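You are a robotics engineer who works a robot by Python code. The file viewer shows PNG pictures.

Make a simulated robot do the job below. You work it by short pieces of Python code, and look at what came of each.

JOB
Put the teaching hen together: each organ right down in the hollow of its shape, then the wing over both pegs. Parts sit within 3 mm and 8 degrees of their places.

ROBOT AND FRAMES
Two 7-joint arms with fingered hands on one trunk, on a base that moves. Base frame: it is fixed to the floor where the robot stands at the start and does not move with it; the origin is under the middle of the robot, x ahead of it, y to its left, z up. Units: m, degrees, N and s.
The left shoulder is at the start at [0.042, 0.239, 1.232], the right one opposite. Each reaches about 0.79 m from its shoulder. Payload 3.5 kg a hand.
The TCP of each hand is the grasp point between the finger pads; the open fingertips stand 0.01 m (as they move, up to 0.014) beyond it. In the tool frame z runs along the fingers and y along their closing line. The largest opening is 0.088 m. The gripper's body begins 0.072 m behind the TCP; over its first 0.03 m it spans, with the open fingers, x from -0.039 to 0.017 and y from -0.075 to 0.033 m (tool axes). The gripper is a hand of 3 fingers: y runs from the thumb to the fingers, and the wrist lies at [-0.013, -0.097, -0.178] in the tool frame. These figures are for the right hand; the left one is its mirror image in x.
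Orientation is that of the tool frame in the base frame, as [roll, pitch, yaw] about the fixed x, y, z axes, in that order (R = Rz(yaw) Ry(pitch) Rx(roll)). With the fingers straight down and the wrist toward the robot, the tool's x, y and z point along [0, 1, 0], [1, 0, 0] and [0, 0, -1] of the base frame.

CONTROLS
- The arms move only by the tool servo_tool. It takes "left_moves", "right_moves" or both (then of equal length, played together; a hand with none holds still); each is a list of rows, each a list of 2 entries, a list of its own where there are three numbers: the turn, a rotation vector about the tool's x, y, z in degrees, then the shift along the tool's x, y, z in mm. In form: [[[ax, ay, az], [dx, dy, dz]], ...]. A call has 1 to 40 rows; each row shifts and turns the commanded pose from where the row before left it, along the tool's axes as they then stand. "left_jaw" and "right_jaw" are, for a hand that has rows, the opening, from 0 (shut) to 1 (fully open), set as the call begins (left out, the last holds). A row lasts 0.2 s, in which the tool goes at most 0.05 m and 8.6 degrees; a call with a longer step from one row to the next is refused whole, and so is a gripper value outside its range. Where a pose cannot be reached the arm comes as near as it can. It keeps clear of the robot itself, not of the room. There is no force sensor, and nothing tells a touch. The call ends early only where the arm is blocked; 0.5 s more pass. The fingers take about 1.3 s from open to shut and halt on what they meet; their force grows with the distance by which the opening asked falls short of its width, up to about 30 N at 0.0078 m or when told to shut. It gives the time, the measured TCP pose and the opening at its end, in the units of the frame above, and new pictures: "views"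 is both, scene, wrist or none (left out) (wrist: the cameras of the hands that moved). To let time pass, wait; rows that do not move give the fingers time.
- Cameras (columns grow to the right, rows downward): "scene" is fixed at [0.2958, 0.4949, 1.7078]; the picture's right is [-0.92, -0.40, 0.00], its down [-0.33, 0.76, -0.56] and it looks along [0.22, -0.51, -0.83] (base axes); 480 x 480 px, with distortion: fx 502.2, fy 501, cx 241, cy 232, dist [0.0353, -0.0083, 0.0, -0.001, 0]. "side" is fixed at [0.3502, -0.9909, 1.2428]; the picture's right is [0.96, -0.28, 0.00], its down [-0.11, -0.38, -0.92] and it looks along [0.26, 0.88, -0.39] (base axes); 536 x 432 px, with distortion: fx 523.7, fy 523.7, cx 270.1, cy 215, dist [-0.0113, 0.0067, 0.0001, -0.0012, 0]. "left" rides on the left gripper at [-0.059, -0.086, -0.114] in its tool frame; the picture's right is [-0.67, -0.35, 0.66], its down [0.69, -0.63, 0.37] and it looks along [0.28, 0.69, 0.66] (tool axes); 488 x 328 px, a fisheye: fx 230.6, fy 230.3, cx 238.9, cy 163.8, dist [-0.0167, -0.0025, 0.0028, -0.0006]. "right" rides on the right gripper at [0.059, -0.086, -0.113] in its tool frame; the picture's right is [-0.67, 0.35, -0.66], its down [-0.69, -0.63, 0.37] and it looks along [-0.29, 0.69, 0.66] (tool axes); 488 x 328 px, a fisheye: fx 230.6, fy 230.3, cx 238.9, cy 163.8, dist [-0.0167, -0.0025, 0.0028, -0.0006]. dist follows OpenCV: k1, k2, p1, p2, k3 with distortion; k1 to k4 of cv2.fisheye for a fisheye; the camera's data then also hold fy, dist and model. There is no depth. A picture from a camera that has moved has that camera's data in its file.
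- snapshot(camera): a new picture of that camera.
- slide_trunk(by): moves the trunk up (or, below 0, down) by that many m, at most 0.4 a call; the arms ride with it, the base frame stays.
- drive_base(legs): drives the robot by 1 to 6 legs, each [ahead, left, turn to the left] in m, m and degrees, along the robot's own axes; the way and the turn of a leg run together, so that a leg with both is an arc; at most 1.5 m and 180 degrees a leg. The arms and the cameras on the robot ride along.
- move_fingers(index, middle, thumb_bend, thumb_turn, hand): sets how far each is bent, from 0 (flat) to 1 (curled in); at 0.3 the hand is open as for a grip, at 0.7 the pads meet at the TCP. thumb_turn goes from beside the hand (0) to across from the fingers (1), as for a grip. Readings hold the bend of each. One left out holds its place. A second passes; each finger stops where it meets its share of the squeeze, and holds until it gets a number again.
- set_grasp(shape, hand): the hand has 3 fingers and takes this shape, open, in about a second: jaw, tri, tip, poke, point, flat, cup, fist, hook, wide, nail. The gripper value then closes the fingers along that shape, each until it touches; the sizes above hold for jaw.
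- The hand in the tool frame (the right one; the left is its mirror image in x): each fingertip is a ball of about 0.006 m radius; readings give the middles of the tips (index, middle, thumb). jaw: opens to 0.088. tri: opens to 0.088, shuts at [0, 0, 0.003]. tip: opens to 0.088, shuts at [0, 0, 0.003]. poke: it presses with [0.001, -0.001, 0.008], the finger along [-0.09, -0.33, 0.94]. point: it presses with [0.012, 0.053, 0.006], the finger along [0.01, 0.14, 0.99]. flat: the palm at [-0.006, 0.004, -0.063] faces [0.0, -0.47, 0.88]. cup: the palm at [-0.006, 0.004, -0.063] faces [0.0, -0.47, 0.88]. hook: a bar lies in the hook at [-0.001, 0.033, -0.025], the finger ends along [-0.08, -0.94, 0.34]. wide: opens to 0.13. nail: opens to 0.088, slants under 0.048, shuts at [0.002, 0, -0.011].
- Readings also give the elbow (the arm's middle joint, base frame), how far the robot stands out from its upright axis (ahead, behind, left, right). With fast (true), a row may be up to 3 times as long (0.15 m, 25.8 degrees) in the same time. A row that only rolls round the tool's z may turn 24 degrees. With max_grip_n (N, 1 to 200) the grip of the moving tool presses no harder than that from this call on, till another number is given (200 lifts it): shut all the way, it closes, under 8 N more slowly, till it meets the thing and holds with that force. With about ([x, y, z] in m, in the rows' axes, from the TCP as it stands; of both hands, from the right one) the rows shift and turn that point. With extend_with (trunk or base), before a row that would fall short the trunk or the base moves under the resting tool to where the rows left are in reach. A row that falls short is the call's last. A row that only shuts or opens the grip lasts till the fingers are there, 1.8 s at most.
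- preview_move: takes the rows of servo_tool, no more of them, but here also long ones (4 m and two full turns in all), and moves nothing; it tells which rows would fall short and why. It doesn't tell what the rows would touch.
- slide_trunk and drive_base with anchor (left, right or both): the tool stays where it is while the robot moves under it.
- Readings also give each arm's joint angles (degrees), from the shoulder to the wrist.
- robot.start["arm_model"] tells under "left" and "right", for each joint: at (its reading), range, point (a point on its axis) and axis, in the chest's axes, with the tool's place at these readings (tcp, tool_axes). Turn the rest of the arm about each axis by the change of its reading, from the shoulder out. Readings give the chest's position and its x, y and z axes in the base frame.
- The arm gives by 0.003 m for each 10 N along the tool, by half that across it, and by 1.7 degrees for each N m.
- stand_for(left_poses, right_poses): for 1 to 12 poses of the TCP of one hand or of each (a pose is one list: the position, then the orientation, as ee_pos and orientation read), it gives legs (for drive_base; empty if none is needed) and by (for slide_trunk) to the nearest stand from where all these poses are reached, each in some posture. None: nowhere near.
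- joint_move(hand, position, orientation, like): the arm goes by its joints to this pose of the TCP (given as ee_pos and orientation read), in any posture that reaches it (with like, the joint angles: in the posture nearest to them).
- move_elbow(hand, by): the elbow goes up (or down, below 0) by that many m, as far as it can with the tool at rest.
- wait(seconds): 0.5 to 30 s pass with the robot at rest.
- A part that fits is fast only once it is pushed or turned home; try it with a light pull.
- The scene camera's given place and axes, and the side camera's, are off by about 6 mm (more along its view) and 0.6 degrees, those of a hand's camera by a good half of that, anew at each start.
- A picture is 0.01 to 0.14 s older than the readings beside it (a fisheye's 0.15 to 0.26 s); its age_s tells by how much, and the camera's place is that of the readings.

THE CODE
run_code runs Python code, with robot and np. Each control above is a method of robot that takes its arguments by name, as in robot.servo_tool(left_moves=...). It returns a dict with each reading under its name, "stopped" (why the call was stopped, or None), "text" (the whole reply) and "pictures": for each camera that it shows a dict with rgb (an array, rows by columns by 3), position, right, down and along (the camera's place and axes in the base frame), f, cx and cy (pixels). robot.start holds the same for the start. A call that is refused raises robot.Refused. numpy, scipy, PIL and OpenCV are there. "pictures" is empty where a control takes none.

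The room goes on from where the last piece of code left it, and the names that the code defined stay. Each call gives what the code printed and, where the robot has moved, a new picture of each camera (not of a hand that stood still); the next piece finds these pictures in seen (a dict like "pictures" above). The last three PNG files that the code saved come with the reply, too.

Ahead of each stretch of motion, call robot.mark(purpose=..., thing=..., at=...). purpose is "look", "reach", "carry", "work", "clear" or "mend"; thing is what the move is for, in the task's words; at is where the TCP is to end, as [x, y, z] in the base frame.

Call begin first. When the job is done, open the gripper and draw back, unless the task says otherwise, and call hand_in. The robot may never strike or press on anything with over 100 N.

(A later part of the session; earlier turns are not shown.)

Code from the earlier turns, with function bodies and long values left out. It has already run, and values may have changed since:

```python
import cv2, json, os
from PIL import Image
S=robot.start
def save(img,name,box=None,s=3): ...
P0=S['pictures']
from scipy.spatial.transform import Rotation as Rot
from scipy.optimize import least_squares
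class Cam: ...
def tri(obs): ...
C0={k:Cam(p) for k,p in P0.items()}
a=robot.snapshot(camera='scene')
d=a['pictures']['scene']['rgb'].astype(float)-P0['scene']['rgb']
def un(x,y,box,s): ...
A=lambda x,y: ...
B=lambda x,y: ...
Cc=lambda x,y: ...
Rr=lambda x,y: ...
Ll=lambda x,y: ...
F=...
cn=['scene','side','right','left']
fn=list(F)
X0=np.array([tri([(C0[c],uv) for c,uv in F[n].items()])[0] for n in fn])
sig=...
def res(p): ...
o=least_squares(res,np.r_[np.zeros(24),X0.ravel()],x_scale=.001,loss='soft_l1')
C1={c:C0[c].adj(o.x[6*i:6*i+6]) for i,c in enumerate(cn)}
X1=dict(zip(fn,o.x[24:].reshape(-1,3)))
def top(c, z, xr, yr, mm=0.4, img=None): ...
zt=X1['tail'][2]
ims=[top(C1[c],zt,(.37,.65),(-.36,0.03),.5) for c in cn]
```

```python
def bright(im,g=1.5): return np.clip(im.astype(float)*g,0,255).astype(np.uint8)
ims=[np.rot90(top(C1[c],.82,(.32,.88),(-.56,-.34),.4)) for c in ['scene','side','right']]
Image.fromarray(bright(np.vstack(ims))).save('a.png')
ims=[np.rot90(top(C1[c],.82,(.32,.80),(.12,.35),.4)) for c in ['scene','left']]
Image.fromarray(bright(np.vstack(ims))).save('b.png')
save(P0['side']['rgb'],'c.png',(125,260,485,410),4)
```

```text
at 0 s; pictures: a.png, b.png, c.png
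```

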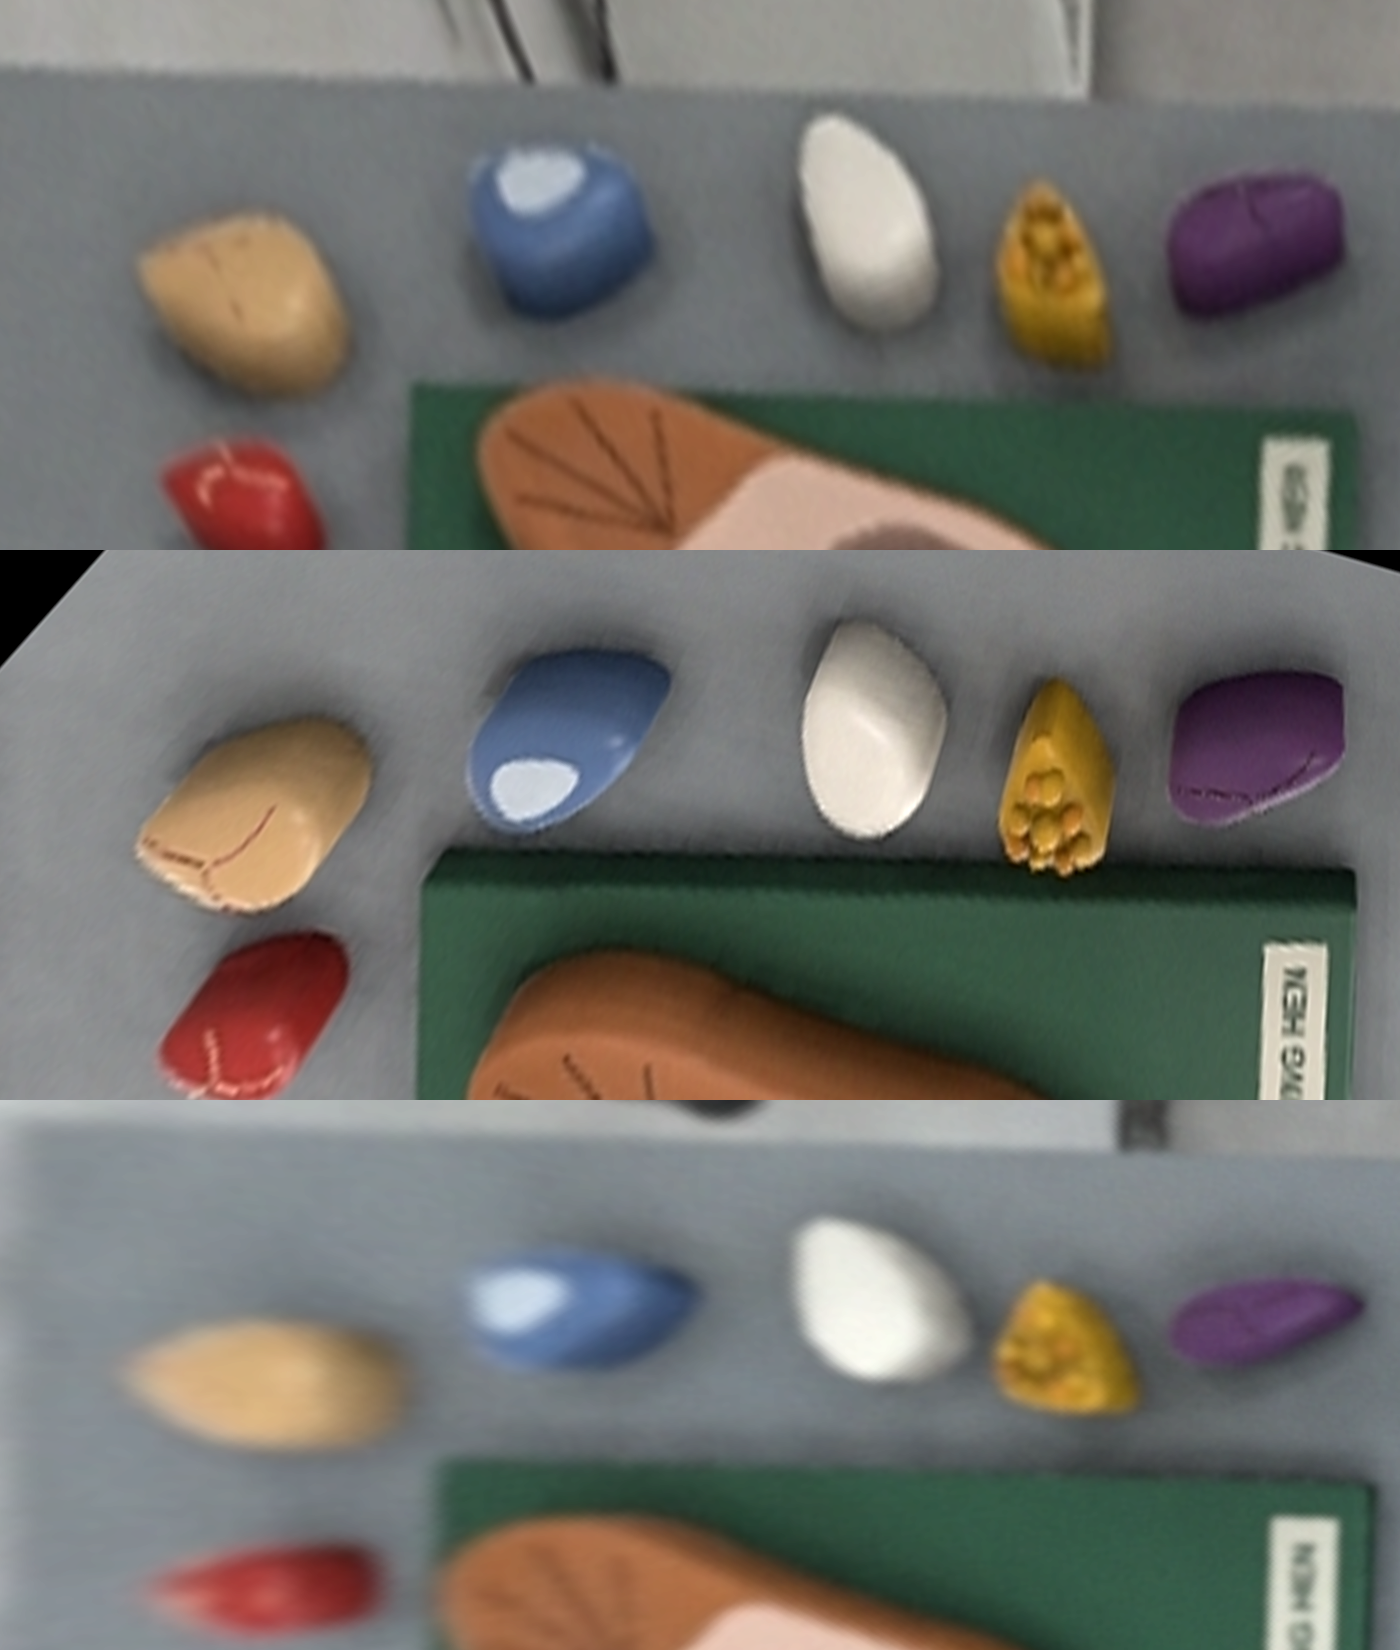

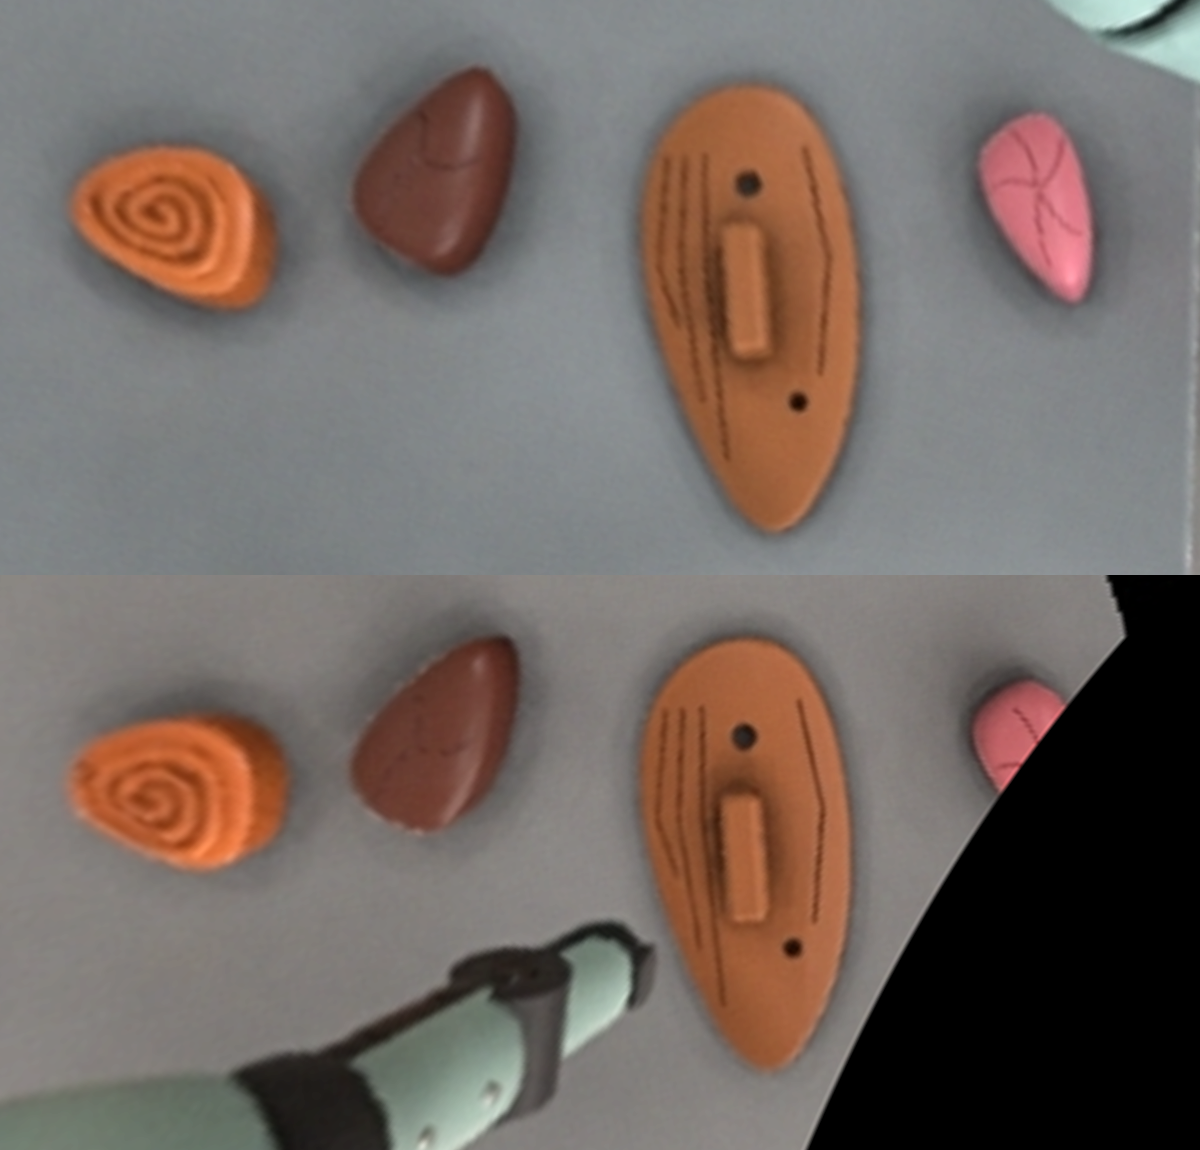

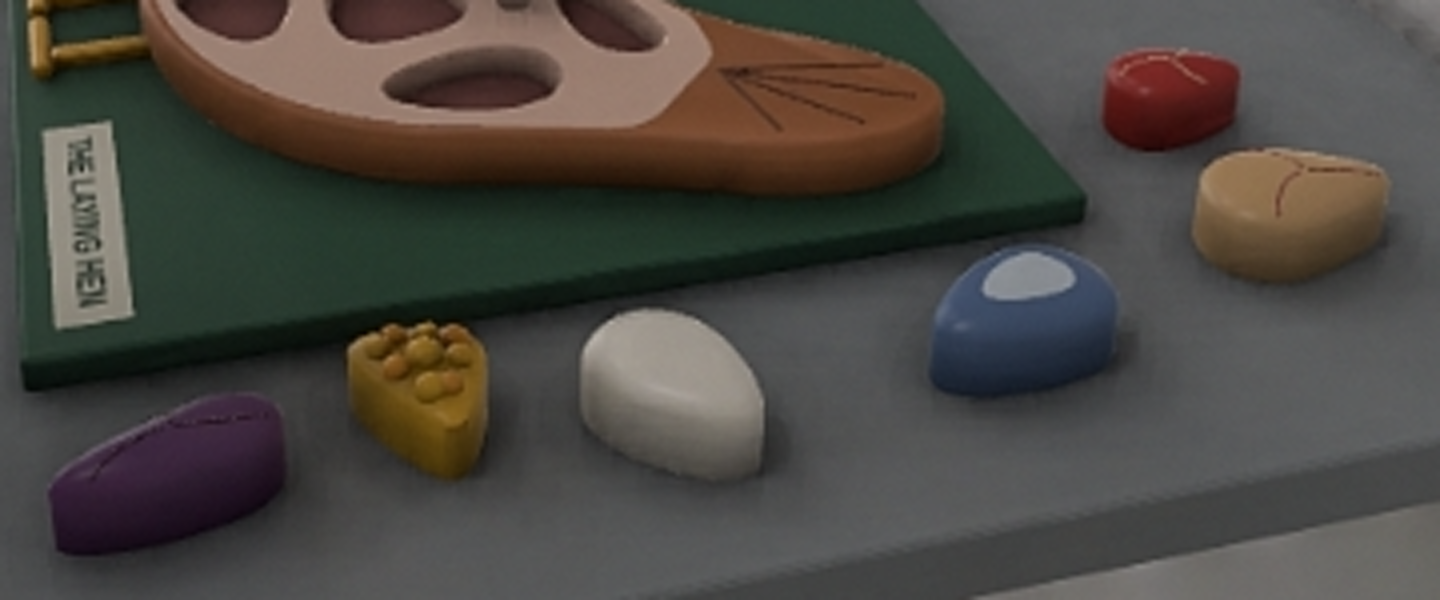

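```python
from scipy.ndimage import map_coordinates, gaussian_filter1d
from scipy.spatial import ConvexHull
def avg(cam,n=8):
    ps=[robot.snapshot(camera=cam)['pictures'][cam] for _ in range(n)]
    p=dict(ps[-1]); p['rgb']=np.mean([q['rgb'].astype(np.float32) for q in ps],0); return p
for c in cn: C1[c].rgb=avg(c,6)['rgb']
px=lambda u,v:np.array([.65-v*.0005,.03-u*.0005])
Hc={'tan':px(145,225),'pink':px(300,182),'yellow':px(447,188),'purple':px(605,148),'red':px(255,315),'brown':px(370,345),'orange':px(533,308),'white':px(682,272),'blue':px(497,432)}
def samp(c,X):
    uv=c.proj(X); return np.stack([map_coordinates(c.rgb[...,k].astype(np.float32),[uv[...,1],uv[...,0]],order=3,mode='nearest') for k in range(3)],-1)
def rim(c,ctr,z,n=72):
    th=np.arange(n)*2*np.pi/n; r=np.arange(.006,.055,.0002)
    X=np.stack([ctr[0]+np.cos(th)[:,None]*r,ctr[1]+np.sin(th)[:,None]*r,np.full((n,len(r)),z)],-1)
    I=samp(c,X); g=I[...,1]
    ref=np.percentile(g,80); out=[]
    for i in range(n):
        k=np.argmax(g[i]>ref*.88)
        if k<5: continue
        d=gaussian_filter1d(g[i],2,order=1); lo=max(k-14,0); j=lo+np.argmax(d[lo:k+3])
        out.append(np.r_[X[i,j,:2],d[j]])
    return np.array(out)
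zt=.836
vis={'tan':['side','left'],'pink':['side','left','right'],'red':['side','right']}
Rim={n:{c:rim(C1[c],Hc[n],zt) for c in vis.get(n,['scene','side','right'])} for n in Hc}
import matplotlib; matplotlib.use('Agg'); import matplotlib.pyplot as plt
fig,ax=plt.subplots(figsize=(16,10))
for n in Rim:
    for c,p in Rim[n].items(): ax.plot(-p[:,1],p[:,0],'.',ms=4,color={'scene':'r','side':'g','right':'b','left':'k'}[c])
ax.set_aspect('equal');ax.grid();plt.tight_layout();plt.savefig('a.png');plt.close()
```

```text
Traceback (most recent call last):
  File "code5", line 26, in <module>
    import matplotlib; matplotlib.use('Agg'); import matplotlib.pyplot as plt
    ^^^^^^^^^^^^^^^^^
ModuleNotFoundError: No module named 'matplotlib'
at 0 s; pictures: none, as the robot has not moved
```

```python
class Plot:
    def __init__(s,xr,yr,mm=.25,bg=None):
        s.xr,s.yr,s.m=xr,yr,mm/1000
        s.im=np.full((int((xr[1]-xr[0])/s.m),int((yr[1]-yr[0])/s.m),3),255,np.uint8) if bg is None else np.ascontiguousarray(np.clip(bg,0,255).astype(np.uint8))
    def p(s,P): P=np.atleast_2d(P); return np.c_[(s.yr[1]-P[:,1])/s.m,(s.xr[1]-P[:,0])/s.m]
    def dots(s,P,col,r=2):
        for q in s.p(P): cv2.circle(s.im,(int(q[0]*16),int(q[1]*16)),int(r*16),col,-1,cv2.LINE_AA,4)
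    def line(s,P,col,closed=True,w=1): cv2.polylines(s.im,[(s.p(P)*16).astype(np.int32)],closed,col,w,cv2.LINE_AA,4)
    def text(s,P,t,col=(0,0,0)): q=s.p(P)[0]; cv2.putText(s.im,t,(int(q[0]),int(q[1])),0,.5,col,1,cv2.LINE_AA)
    def save(s,n): Image.fromarray(s.im).save(n)
col={'scene':(255,0,0),'side':(0,160,0),'right':(0,0,255),'left':(0,0,0)}
pl=Plot((.40,.61),(-.35,0.0),.22)
for n in Rim:
    for c,p in Rim[n].items(): pl.dots(p,col[c])
pl.save('a.png')
```

```text
at 0 s; pictures: a.png
```

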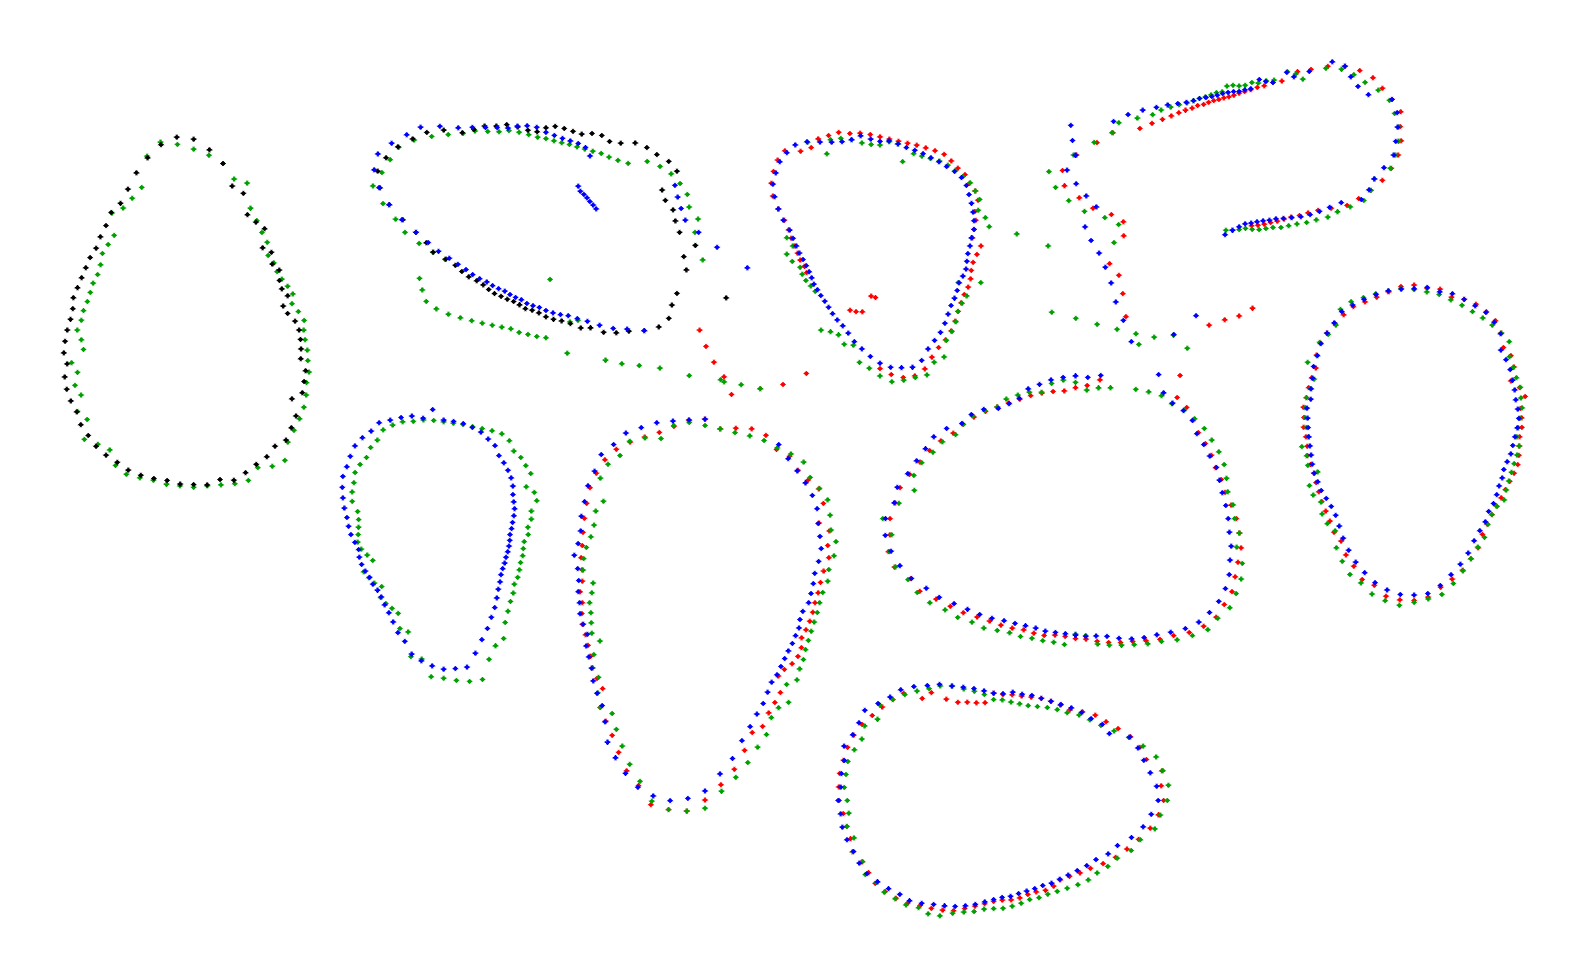

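```python
ZT=.7995
Oc={'tan':(.777,-.440),'red':(.776,-.366),'blue':(.655,-.474),'white':(.532,-.476),'yellow':(.460,-.457),'purple':(.380,-.468),'orange':(.733,.208),'brown':(.626,.196),'pink':(.385,.200)}
ovis={n:['scene','side','right'] for n in Oc}; ovis.update(orange=['scene','side','left'],brown=['scene','side','left'],pink=['scene'])
def seg(c,ctr,name,up=4,rad=.06):
    uvc=c.proj(np.r_[ctr,.815]); 
    box=c.proj(np.array([[ctr[0]+a,ctr[1]+b,z] for a in(-rad,rad) for b in(-rad,rad) for z in (.8,.84)]))
    x0,y0=np.maximum(np.floor(box.min(0)).astype(int),0); x1,y1=np.ceil(box.max(0)).astype(int)
    im=cv2.resize(np.ascontiguousarray(c.rgb[y0:y1,x0:x1]).astype(np.float32),None,fx=up,fy=up,interpolation=cv2.INTER_CUBIC)
    u=((uvc-[x0,y0]+.5)*up-.5).astype(int)
    s=im.sum(-1)+10; ch=im/s[...,None]
    if name=='white': f=im.mean(-1); m=(f>95)&(np.abs(ch[...,0]-ch[...,2])<.06)
    else:
        ref=np.median(ch[u[1]-8:u[1]+24,u[0]-12:u[0]+12].reshape(-1,3),0); g=np.array([.315,.32,.325]); v=ref-g
        f=((ch-g)@v)/(v@v); m=f>.45
        if name=='blue': m|=(im.mean(-1)>115)&(f>0)
    n,l=cv2.connectedComponents(m.astype(np.uint8)); 
    k=np.bincount(l[u[1]-10:u[1]+10,u[0]-10:u[0]+10].ravel(),minlength=2)[1:].argmax()+1
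    cs,_=cv2.findContours((l==k).astype(np.uint8),cv2.RETR_EXTERNAL,cv2.CHAIN_APPROX_NONE)
    P=max(cs,key=len)[:,0].astype(float)
    return (P+.5)/up-.5+[x0,y0]
def crop(c,pts,lines=(),size=260,pad=8,dots=()):
    lo=np.min(pts,0)-pad; hi=np.max(pts,0)+pad; ctr=(lo+hi)/2; w=(hi-lo).max(); s=size/w; o=ctr-w/2
    M=np.array([[s,0,-o[0]*s],[0,s,-o[1]*s]])
    im=bright(cv2.warpAffine(np.ascontiguousarray(c.rgb).astype(np.float32),M,(size,size),flags=cv2.INTER_CUBIC),1.4)
    for L,cl in lines: cv2.polylines(im,[((L-o)*s*16).astype(np.int32)],True,cl,1,cv2.LINE_AA,4)
    for L,cl in dots:
        for q in (L-o)*s: cv2.circle(im,(int(q[0]*16),int(q[1]*16)),20,cl,-1,cv2.LINE_AA,4)
    return im
def grid(ims,nc,name):
    ims=list(ims)
    while len(ims)%nc: ims.append(np.zeros_like(ims[0]))
    Image.fromarray(np.vstack([np.hstack(ims[i:i+nc]) for i in range(0,len(ims),nc)])).save(name)
Sil={n:{c:seg(C1[c],np.array(Oc[n]),n) for c in ovis[n]} for n in Oc}
grid([crop(C1[c],P,[(P,(0,255,0))]) for n in Sil for c,P in Sil[n].items()],6,'a.png')
```

```text
at 0 s; pictures: a.png
```

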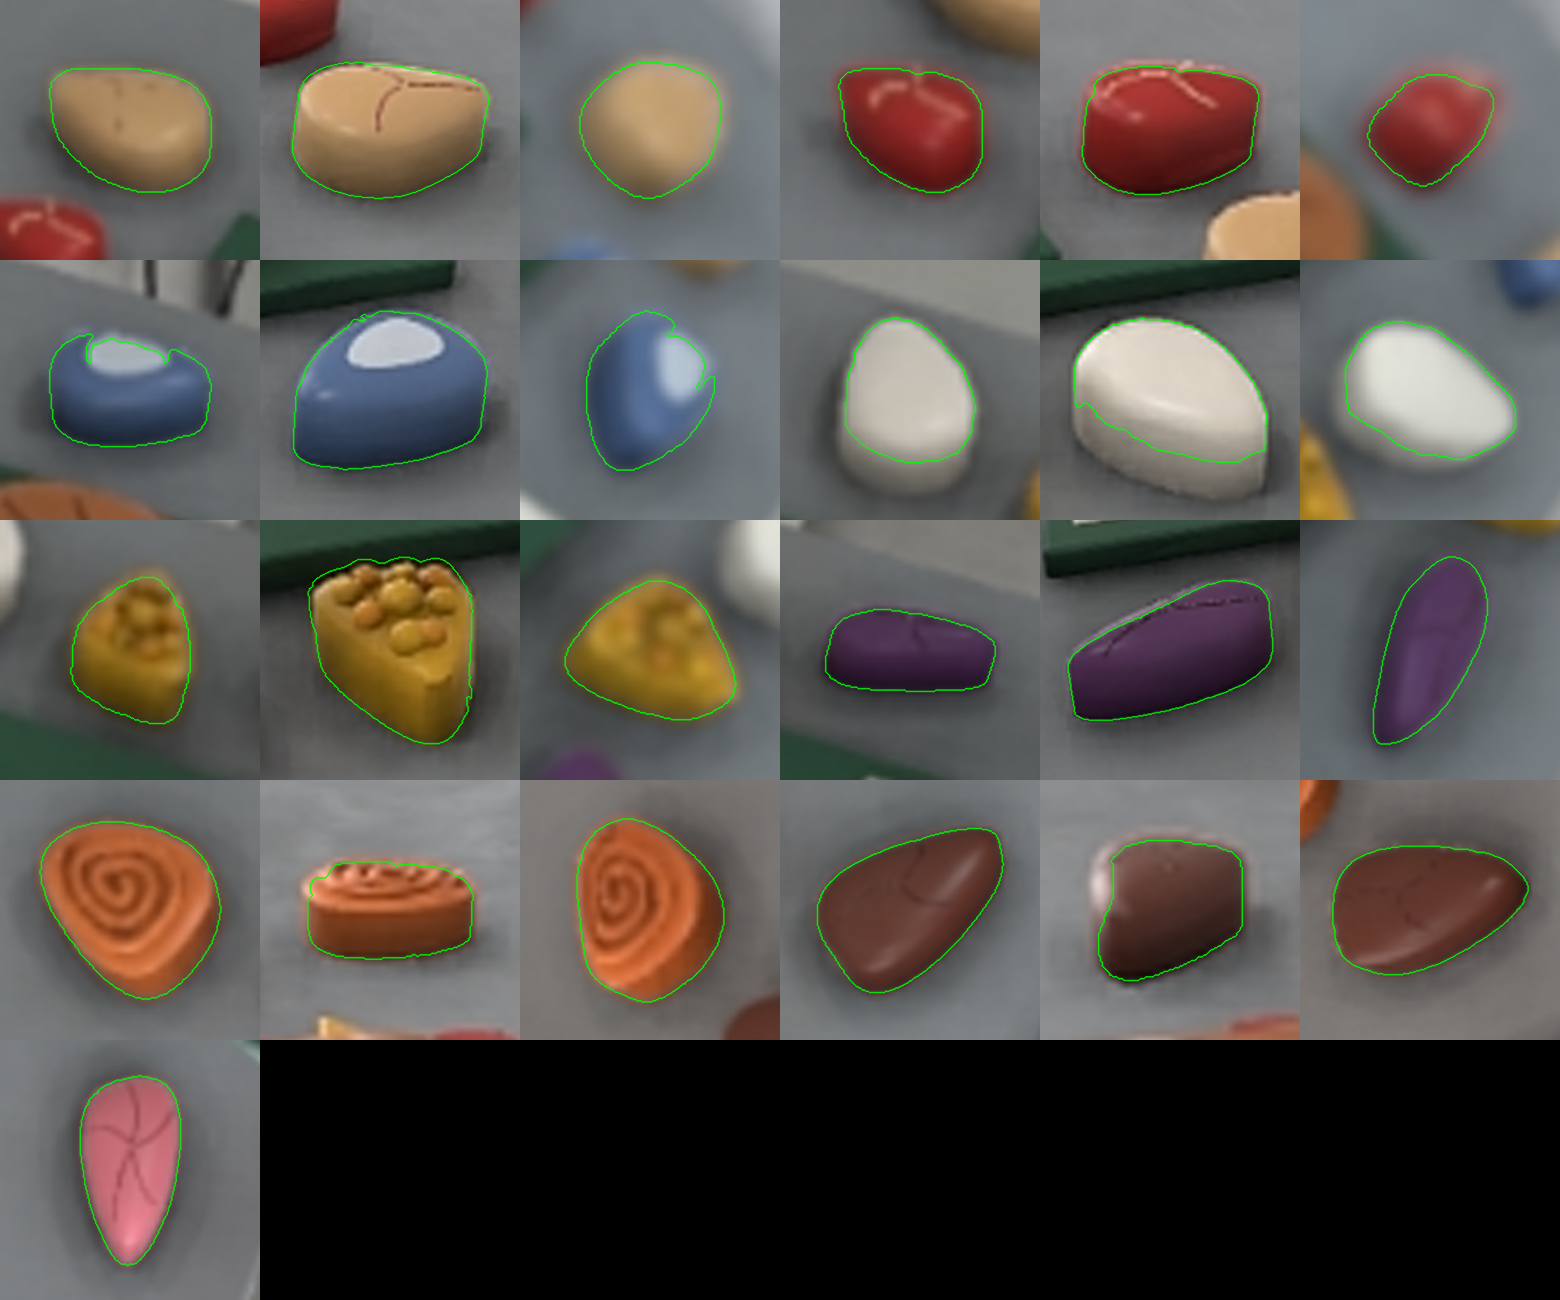

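```python
KH=7; TH=np.arange(120)*2*np.pi/120; NN=np.c_[np.cos(TH),np.sin(TH)]; TT=np.c_[-np.sin(TH),np.cos(TH)]
ks=np.arange(1,KH+1)
BH=np.c_[np.ones(120),np.cos(TH[:,None]*ks),np.sin(TH[:,None]*ks)]
BD=np.c_[np.zeros(120),-ks*np.sin(TH[:,None]*ks),ks*np.cos(TH[:,None]*ks)]
BR=BH*np.r_[1,1-ks**2,1-ks**2]
def outline(a,c=0): return (BH@a-c)[:,None]*NN+(BD@a)[:,None]*TT
def sdist(a,Q): return (Q@NN.T-BH@a).max(1)
def fit_hollow(Q,ctr,a0=None):
    Q=Q-ctr
    if a0 is None: a0=np.zeros(2*KH+1); a0[0]=.025
    f=lambda a:np.r_[sdist(a,Q)/.0006,np.minimum(BR@a-.004,0)/.003,a[1:]*np.r_[ks,ks]**2/.15]
    a=least_squares(f,a0,loss='soft_l1',x_scale=.001).x
    a=least_squares(f,a,loss='cauchy',x_scale=.001).x
    return a
Hc['purple']=px(605,146)+[.001,0]
Rim['purple']={c:rim(C1[c],Hc['purple']+[.002,-.004],zt) for c in ['scene','side','right']}
HA={}
for n in Rim:
    Q=np.vstack([p[:,:2] for p in Rim[n].values()])
    if n=='purple': Q=Q[Q[:,0]>.5565]
    if n=='pink': Q=np.vstack([Rim[n]['left'][:,:2]]*2+[Rim[n]['right'][:,:2]])
    if n=='tan': Q=np.vstack([Rim[n]['left'][:,:2]]*2+[Rim[n]['side'][:,:2]])
    a=fit_hollow(Q,Hc[n]); Hc[n]=Hc[n]+[a[1],a[1+KH]]; a[1]=a[1+KH]=0; HA[n]=a
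def R2(t): return np.array([[np.cos(t),-np.sin(t)],[np.sin(t),np.cos(t)]])
def body(n,c,h1,h2):
    o=outline(HA[n],c)[::2]; L=[np.c_[o,np.zeros(len(o))]]
    for ph in np.radians([0,20,40,60,80]): L.append(np.c_[o*np.cos(ph),np.full(len(o),h1+h2*np.sin(ph))])
    return np.vstack(L)
def place(Bd,x,y,z,t): return np.c_[Bd[:,:2]@R2(t).T+[x,y],Bd[:,2]+z]
def sil_res(c,X,Q):
    p=c.proj(X); return (Q@NN.T-(p@NN.T).max(0)).max(1)
def hull(p): return p[ConvexHull(p).vertices]
rot0={'tan':-5,'red':180,'blue':-90,'white':105,'yellow':90,'purple':85,'orange':-90,'brown':65,'pink':35}
OP={}
for n in Oc:
    obs={c:P[::max(1,len(P)//70)] for c,P in Sil[n].items()}
    def f(p):
        X=place(body(n,p[3],p[4],p[5]),p[0],p[1],ZT,p[2])
        r=[sil_res(C1[c],X,Q)/.5 for c,Q in obs.items()]
        if n=='white': r=[np.where(x<0,x*.15,x) for x in r]
        return np.r_[np.concatenate(r),(p[3]-.003)/.001,(p[4]-.024)/.002,(p[5]-.008)/.003]
    o=least_squares(f,[*Oc[n],np.radians(rot0[n]),.003,.024,.008],loss='cauchy',x_scale=[.001,.001,.03,.001,.001,.001])
    OP[n]=o.x; print(n,'hollow',Hc[n],'organ',o.x[:2],'rot %.1f'%np.degrees(o.x[2]),o.x[3:]*1000,'cost %.1f'%o.cost)
def OX(n): p=OP[n]; return place(body(n,*p[3:]),p[0],p[1],ZT,p[2])
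grid([crop(C1[c],P,[(hull(C1[c].proj(OX(n))),(0,255,0))]) for n in Sil for c,P in Sil[n].items()],6,'a.png')
pl=Plot((.40,.61),(-.35,0.0),.22,bg=1.3*top(C1['right'],zt,(.40,.61),(-.35,0.0),.22))
for n in HA: pl.line(outline(HA[n])+Hc[n],(0,255,0))
pl.save('b.png')
```

```text
tan hollow [ 0.5394 -0.0406] organ [ 0.7842 -0.4458] rot -4.5 [ 2.1042 22.9681  7.7457] cost 35.6
red hollow [ 0.4915 -0.0953] organ [ 0.7849 -0.363 ] rot 169.2 [ 2.3684 21.1299  9.4989] cost 44.1
blue hollow [ 0.435  -0.2185] organ [ 0.6595 -0.4768] rot -76.4 [ 1.7696 21.902   5.1919] cost 79.9
white hollow [ 0.5137 -0.3106] organ [ 0.5357 -0.4795] rot 118.1 [ 0.9621 23.9144  7.5587] cost 49.5
yellow hollow [ 0.5561 -0.1932] organ [ 0.459 -0.457] rot 85.3 [ 1.3047 22.2751  7.8216] cost 67.8
purple hollow [ 0.5758 -0.2714] organ [ 0.3788 -0.4731] rot 94.5 [ 1.7687 20.6493  6.4229] cost 51.4
orange hollow [ 0.4955 -0.2355] organ [0.7335 0.2076] rot -105.6 [ 0.5176 19.3005  9.0471] cost 51.5
brown hollow [ 0.4767 -0.1529] organ [0.6273 0.1853] rot 67.8 [ 1.5954 18.0924  4.8391] cost 56.0
pink hollow [ 0.5618 -0.119 ] organ [0.3832 0.1999] rot 38.6 [ 0.6194 22.9821  8.    ] cost 8.3
at 0 s; pictures: a.png, b.png
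```

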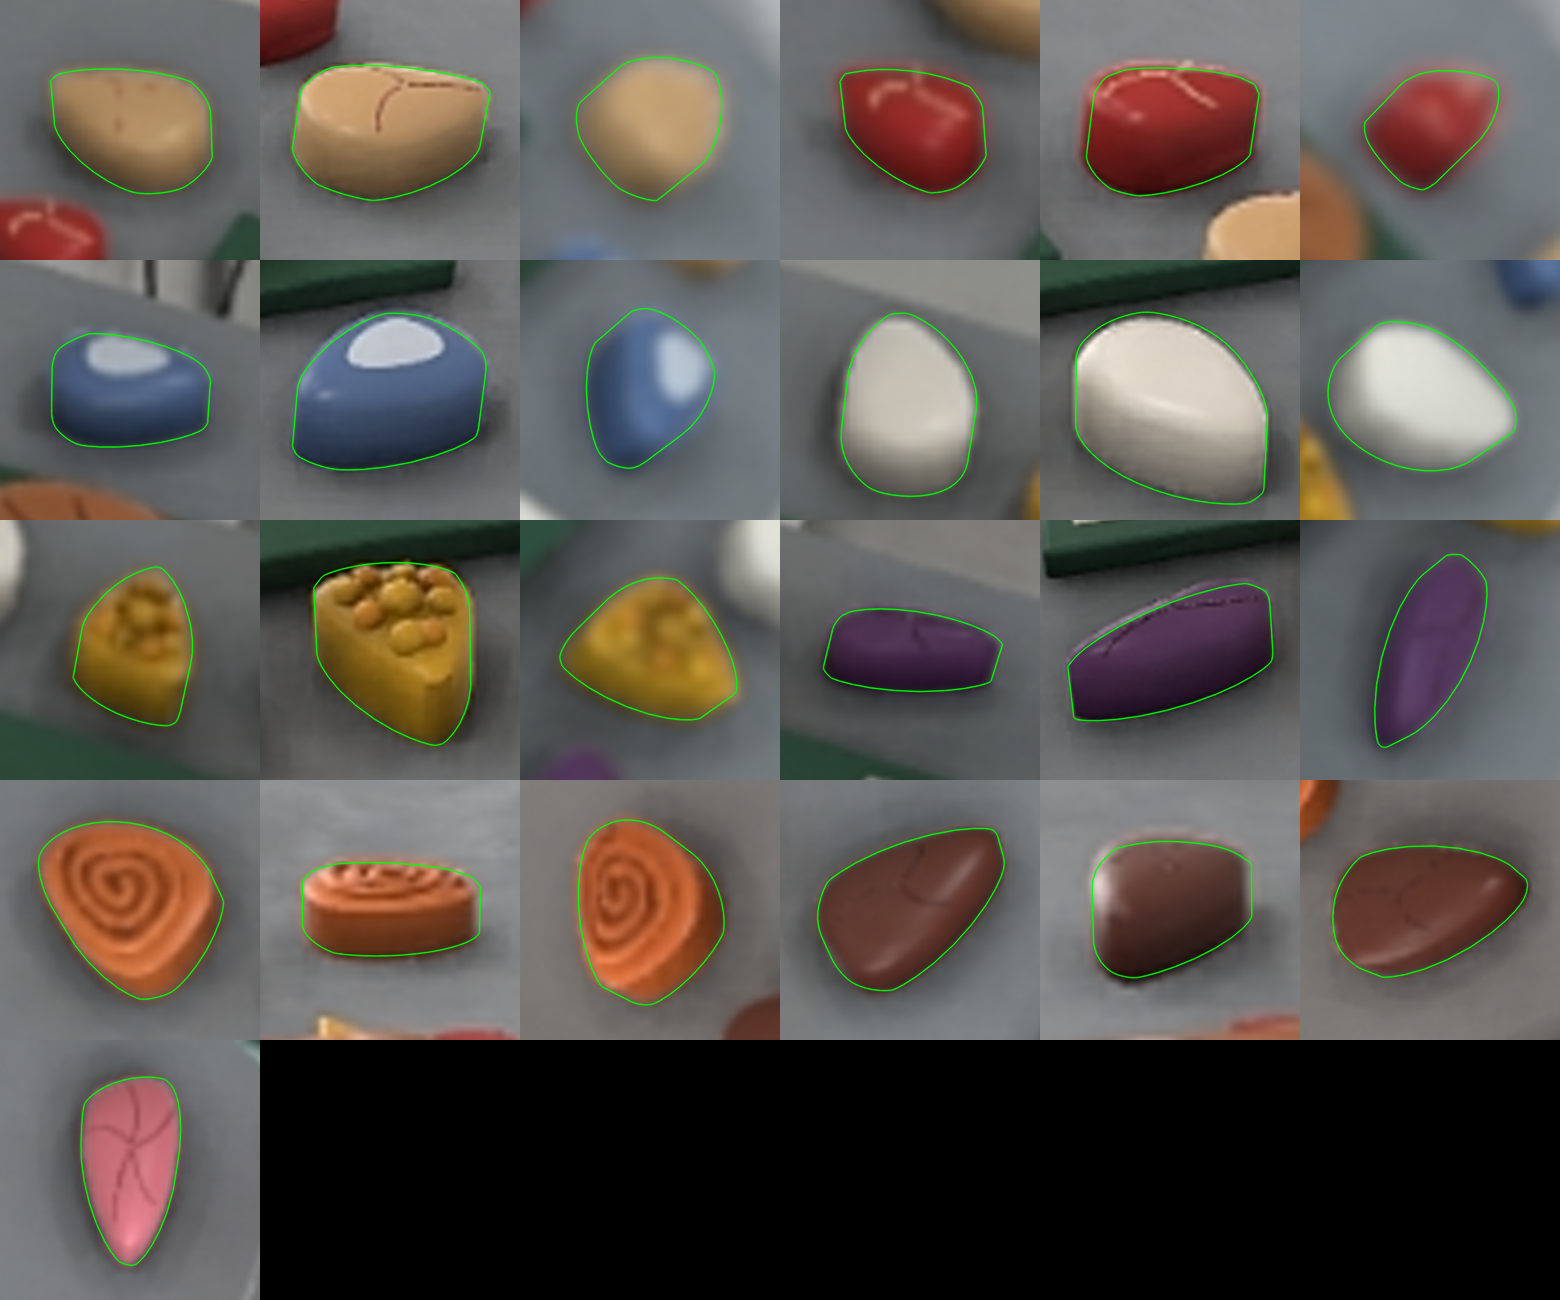

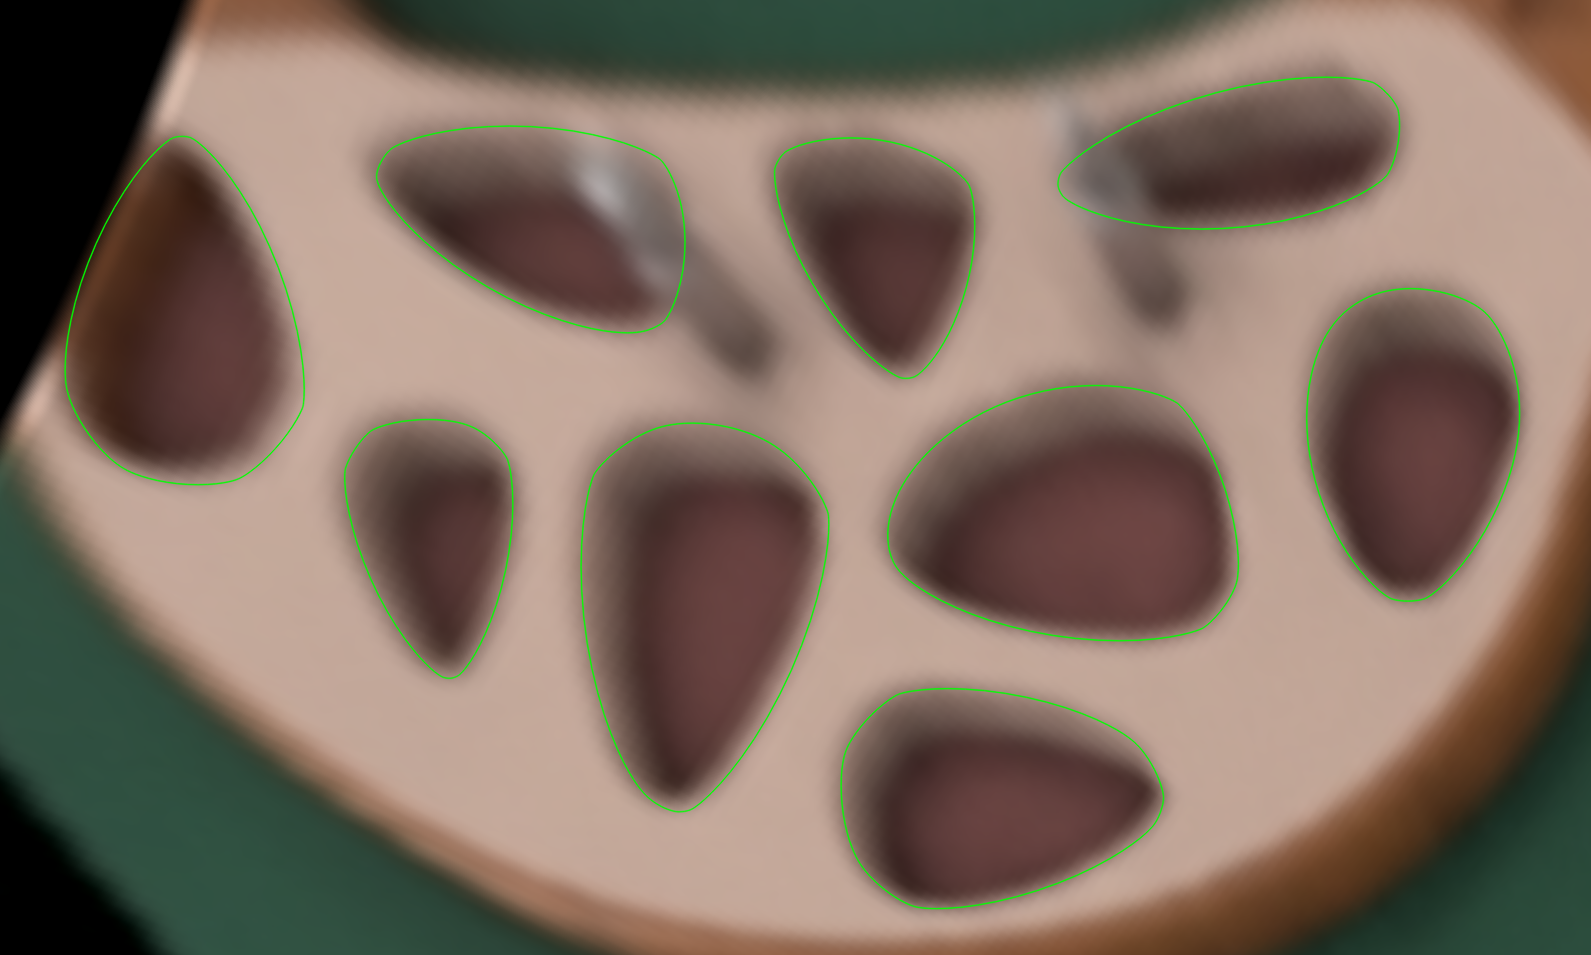

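```python
AM=S['arm_model']
def rotm(a,t):
    K=np.array([[0,-a[2],a[1]],[a[2],0,-a[0]],[-a[1],a[0],0]]); return np.eye(3)+np.sin(t)*K+(1-np.cos(t))*K@K
def fk(h,q):
    m=AM[h]; R=np.eye(3); p=np.zeros(3); pts=[];axs=[]
    for i in range(7):
        a=np.array(m['axis'][i]); a/=np.linalg.norm(a); c=np.array(m['point'][i])
        pts.append(R@c+p); axs.append(R@a)
        Ri=rotm(a,np.radians(q[i]-m['at'][i])); p=p+R@(c-Ri@c); R=R@Ri
    return R@np.array(m['tcp'])+p, R@np.array(m['tool_axes']).T, np.array(pts),np.array(axs)
def Rpsi(psi): return Rot.from_euler('xyz',[180,0,90+psi],degrees=True).as_matrix()
def pose(p,psi): return [float(v) for v in p]+[180.,0.,float((90+psi+180)%360-180)]
def ik(h,p,R,q0,ch,marg=4,it=60):
    cp,cR=ch; pt=cR.T@(np.array(p)-cp); Rt=cR.T@R; rg=np.array(AM[h]['range']); q=np.array(q0,float)
    for _ in range(it):
        P,Rr_,pts,axs=fk(h,q); e=np.r_[pt-P,.2*Rot.from_matrix(Rt@Rr_.T).as_rotvec()]
        if np.linalg.norm(e)<3e-4: break
        J=np.vstack([np.cross(axs,P-pts).T,.2*axs.T]); 
        for _2 in range(2):
            dq=np.degrees(J.T@np.linalg.solve(J@J.T+4e-4*np.eye(6),e))
            bad=((q<=rg[:,0]+marg+1e-6)&(dq<0))|((q>=rg[:,1]-marg-1e-6)&(dq>0))
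            if not bad.any(): break
            J[:,bad]=0
        dq*=min(1,15/np.abs(dq).max()); q=np.clip(q+dq,rg[:,0]+marg,rg[:,1]-marg)
    return q,np.linalg.norm(e)
def chest(r): return np.array(r['chest position']),np.array(r['chest axes']).T
ch0=chest(S)
for h in['left','right']:
    P,R,pts,_=fk(h,S[h+'_joint angles']); print(ch0[0]+ch0[1]@P,S[h+'_ee_pos'])
def sf(**k):
    r=robot.stand_for(**k); return r['text']
print(sf(right_poses=[pose([.784,-.446,.825],85),pose([.539,-.04,.85],90)]))
print(sf(right_poses=[pose([.784,-.363,.825],84),pose([.49,-.095,.85],-85)]))
print(sf(right_poses=[pose([.784,-.363,.825],-96),pose([.49,-.095,.85],95)]))
print(sf(right_poses=[pose([.66,-.477,.825],-76),pose([.435,-.218,.85],0)]))
print(sf(right_poses=[pose([.535,-.48,.825],28),pose([.514,-.31,.85],-90)]))
print(sf(right_poses=[pose([.38,-.473,.825],110),pose([.576,-.271,.85],15)]))
print(sf(left_poses=[pose([.733,.208,.825],-105),pose([.495,-.235,.85],0)]))
print(sf(left_poses=[pose([.627,.185,.825],-22),pose([.477,-.153,.85],-90)]))
print(sf(left_poses=[pose([.383,.2,.825],18),pose([.562,-.119,.85],-20)]))
print(sf(left_poses=[pose([.5,.23,.825],0),pose([.54,-.21,.87],-186)]))
print(sf(left_poses=[pose([.5,.23,.825],-180),pose([.54,-.21,.87],-6)]))
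```

```text
[0.5418 0.1796 1.0461] [0.5426, 0.1783, 1.0441]
[ 0.2956 -0.4765  1.0397] [0.2981, -0.4778, 1.0361]
legs: [[0.225, -0.225, 0.0]]
by: -0.2
legs: [[0.225, -0.15, 0.0]]
by: -0.2
legs: [[0.225, -0.15, 0.0]]
by: -0.2
legs: [[0.15, -0.225, 0.0]]
by: -0.1
legs: []
by: -0.2
legs: []
by: -0.2
legs: [[0.15, 0.0, 0.0], [0.0, 0.0, -15.0]]
by: -0.2
legs: []
by: -0.2
legs: [[0.075, -0.075, 0.0]]
by: 0.0
legs: [[0.15, -0.15, 0.0], [0.0, 0.0, -15.0]]
by: -0.1
legs: [[0.075, -0.075, 0.0]]
by: -0.1
at 0 s; pictures: scene, side
```

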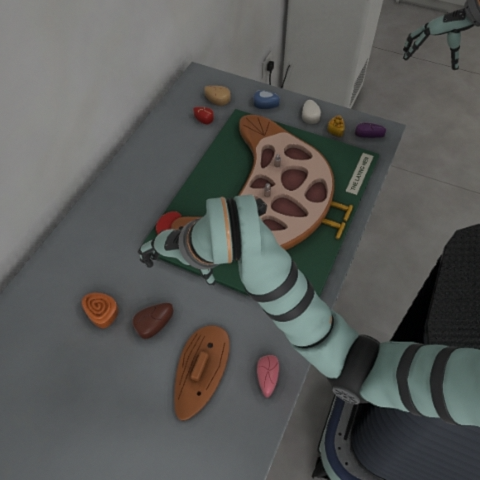

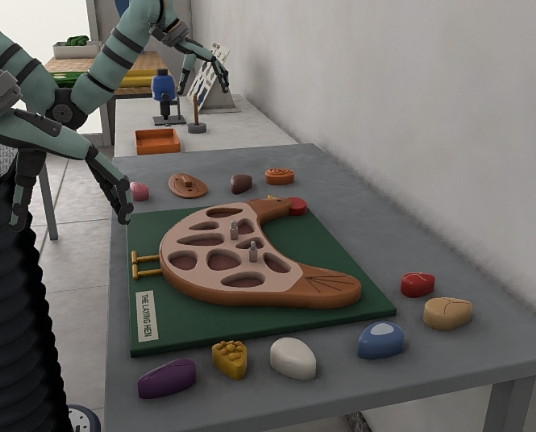

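```python
c=C1['side']
for uv in [(12,160),(22,200),(36,240),(47,290),(58,340),(68,400),(100,420)]:
    d=c.ray(np.array(uv,float)); print(uv,[ (c.pos+d*(y-c.pos[1])/d[1]).round(3) for y in(-.12,0)])
c=C1['scene']
print('table edge',c.onz(np.array([[405.5,124.7],[340,290],[268,478]]),.8),C1['side'].onz(np.array([[113,157],[313,143.],[106,420]]),.8))
for uv in [(456,232),(420,285),(385,345),(352,420),(355,470),(322,430)]:
    print(uv,[c.onz(np.array(uv,float),z).round(3) for z in(.2,.5,.7,.9)])
save(P0['side']['rgb'],'a.png',(0,0,240,432),3)
save(P0['scene']['rgb'],'b.png',(260,200,480,480),4)
print(robot.preview_move(left_moves=[[[0,0,0],[0,190,220]]])['text'])
print(robot.preview_move(right_moves=[[[0,0,0],[0,360,210]]])['text'])
```

```text
(12, 160) [array([ 0.19 , -0.12 ,  0.996]), array([0.168, 0.   , 0.962])]
(22, 200) [array([ 0.193, -0.12 ,  0.928]), array([0.172, 0.   , 0.885])]
(36, 240) [array([ 0.203, -0.12 ,  0.855]), array([0.182, 0.   , 0.802])]
(47, 290) [array([ 0.205, -0.12 ,  0.758]), array([0.185, 0.   , 0.691])]
(58, 340) [array([ 0.208, -0.12 ,  0.651]), array([0.188, 0.   , 0.569])]
(68, 400) [array([ 0.206, -0.12 ,  0.51 ]), array([0.186, 0.   , 0.409])]
(100, 420) [array([ 0.257, -0.12 ,  0.445]), array([0.245, 0.   , 0.335])]
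table edge [[ 0.303  -0.5376  0.8   ]
 [ 0.3148 -0.0207  0.8   ]
 [ 0.3213  0.3537  0.8   ]] [[ 0.3351  0.5259  0.8   ]
 [ 0.9431  0.5135  0.8   ]
 [ 0.3054 -0.5089  0.8   ]]
(456, 232) [array([ 0.014, -0.75 ,  0.2  ]), array([ 0.071, -0.502,  0.5  ]), array([ 0.109, -0.337,  0.7  ]), array([ 0.147, -0.171,  0.9  ])]
(420, 285) [array([ 0.086, -0.485,  0.2  ]), array([ 0.128, -0.29 ,  0.5  ]), array([ 0.157, -0.16 ,  0.7  ]), array([ 0.185, -0.03 ,  0.9  ])]
(385, 345) [array([ 0.14 , -0.231,  0.2  ]), array([ 0.172, -0.087,  0.5  ]), array([0.193, 0.009, 0.7  ]), array([0.214, 0.106, 0.9  ])]
(352, 420) [array([0.171, 0.028, 0.2  ]), array([0.196, 0.12 , 0.5  ]), array([0.214, 0.182, 0.7  ]), array([0.231, 0.244, 0.9  ])]
(355, 470) [array([0.127, 0.15 , 0.2  ]), array([0.161, 0.218, 0.5  ]), array([0.184, 0.264, 0.7  ]), array([0.207, 0.309, 0.9  ])]
(322, 430) [array([0.241, 0.088, 0.2  ]), array([0.253, 0.168, 0.5  ]), array([0.26 , 0.222, 0.7  ]), array([0.268, 0.276, 0.9  ])]
left hand would fall short: row 1 (row 1: the arm is stretched; short by 0.052 m and 0.0 degrees; the last pose is in reach with the trunk moved by -0.15 m; with extend_with the robot looks for a place from which the rows are in reach)
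left fingertips at the last pose, as now bent (base frame): [[0.781, 0.174, 0.823], [0.782, 0.188, 0.822], [0.682, 0.179, 0.824]]
right hand would fall short: row 1 (row 1: the arm is stretched; short by 0.028 m and 0.0 degrees; the last pose is in reach with the trunk moved by -0.15 m; with extend_with the robot looks for a place from which the rows are in reach)
right fingertips at the last pose, as now bent (base frame): [[0.705, -0.471, 0.827], [0.706, -0.485, 0.826], [0.606, -0.476, 0.828]]
at 0 s; pictures: scene, side, a.png, b.png
```

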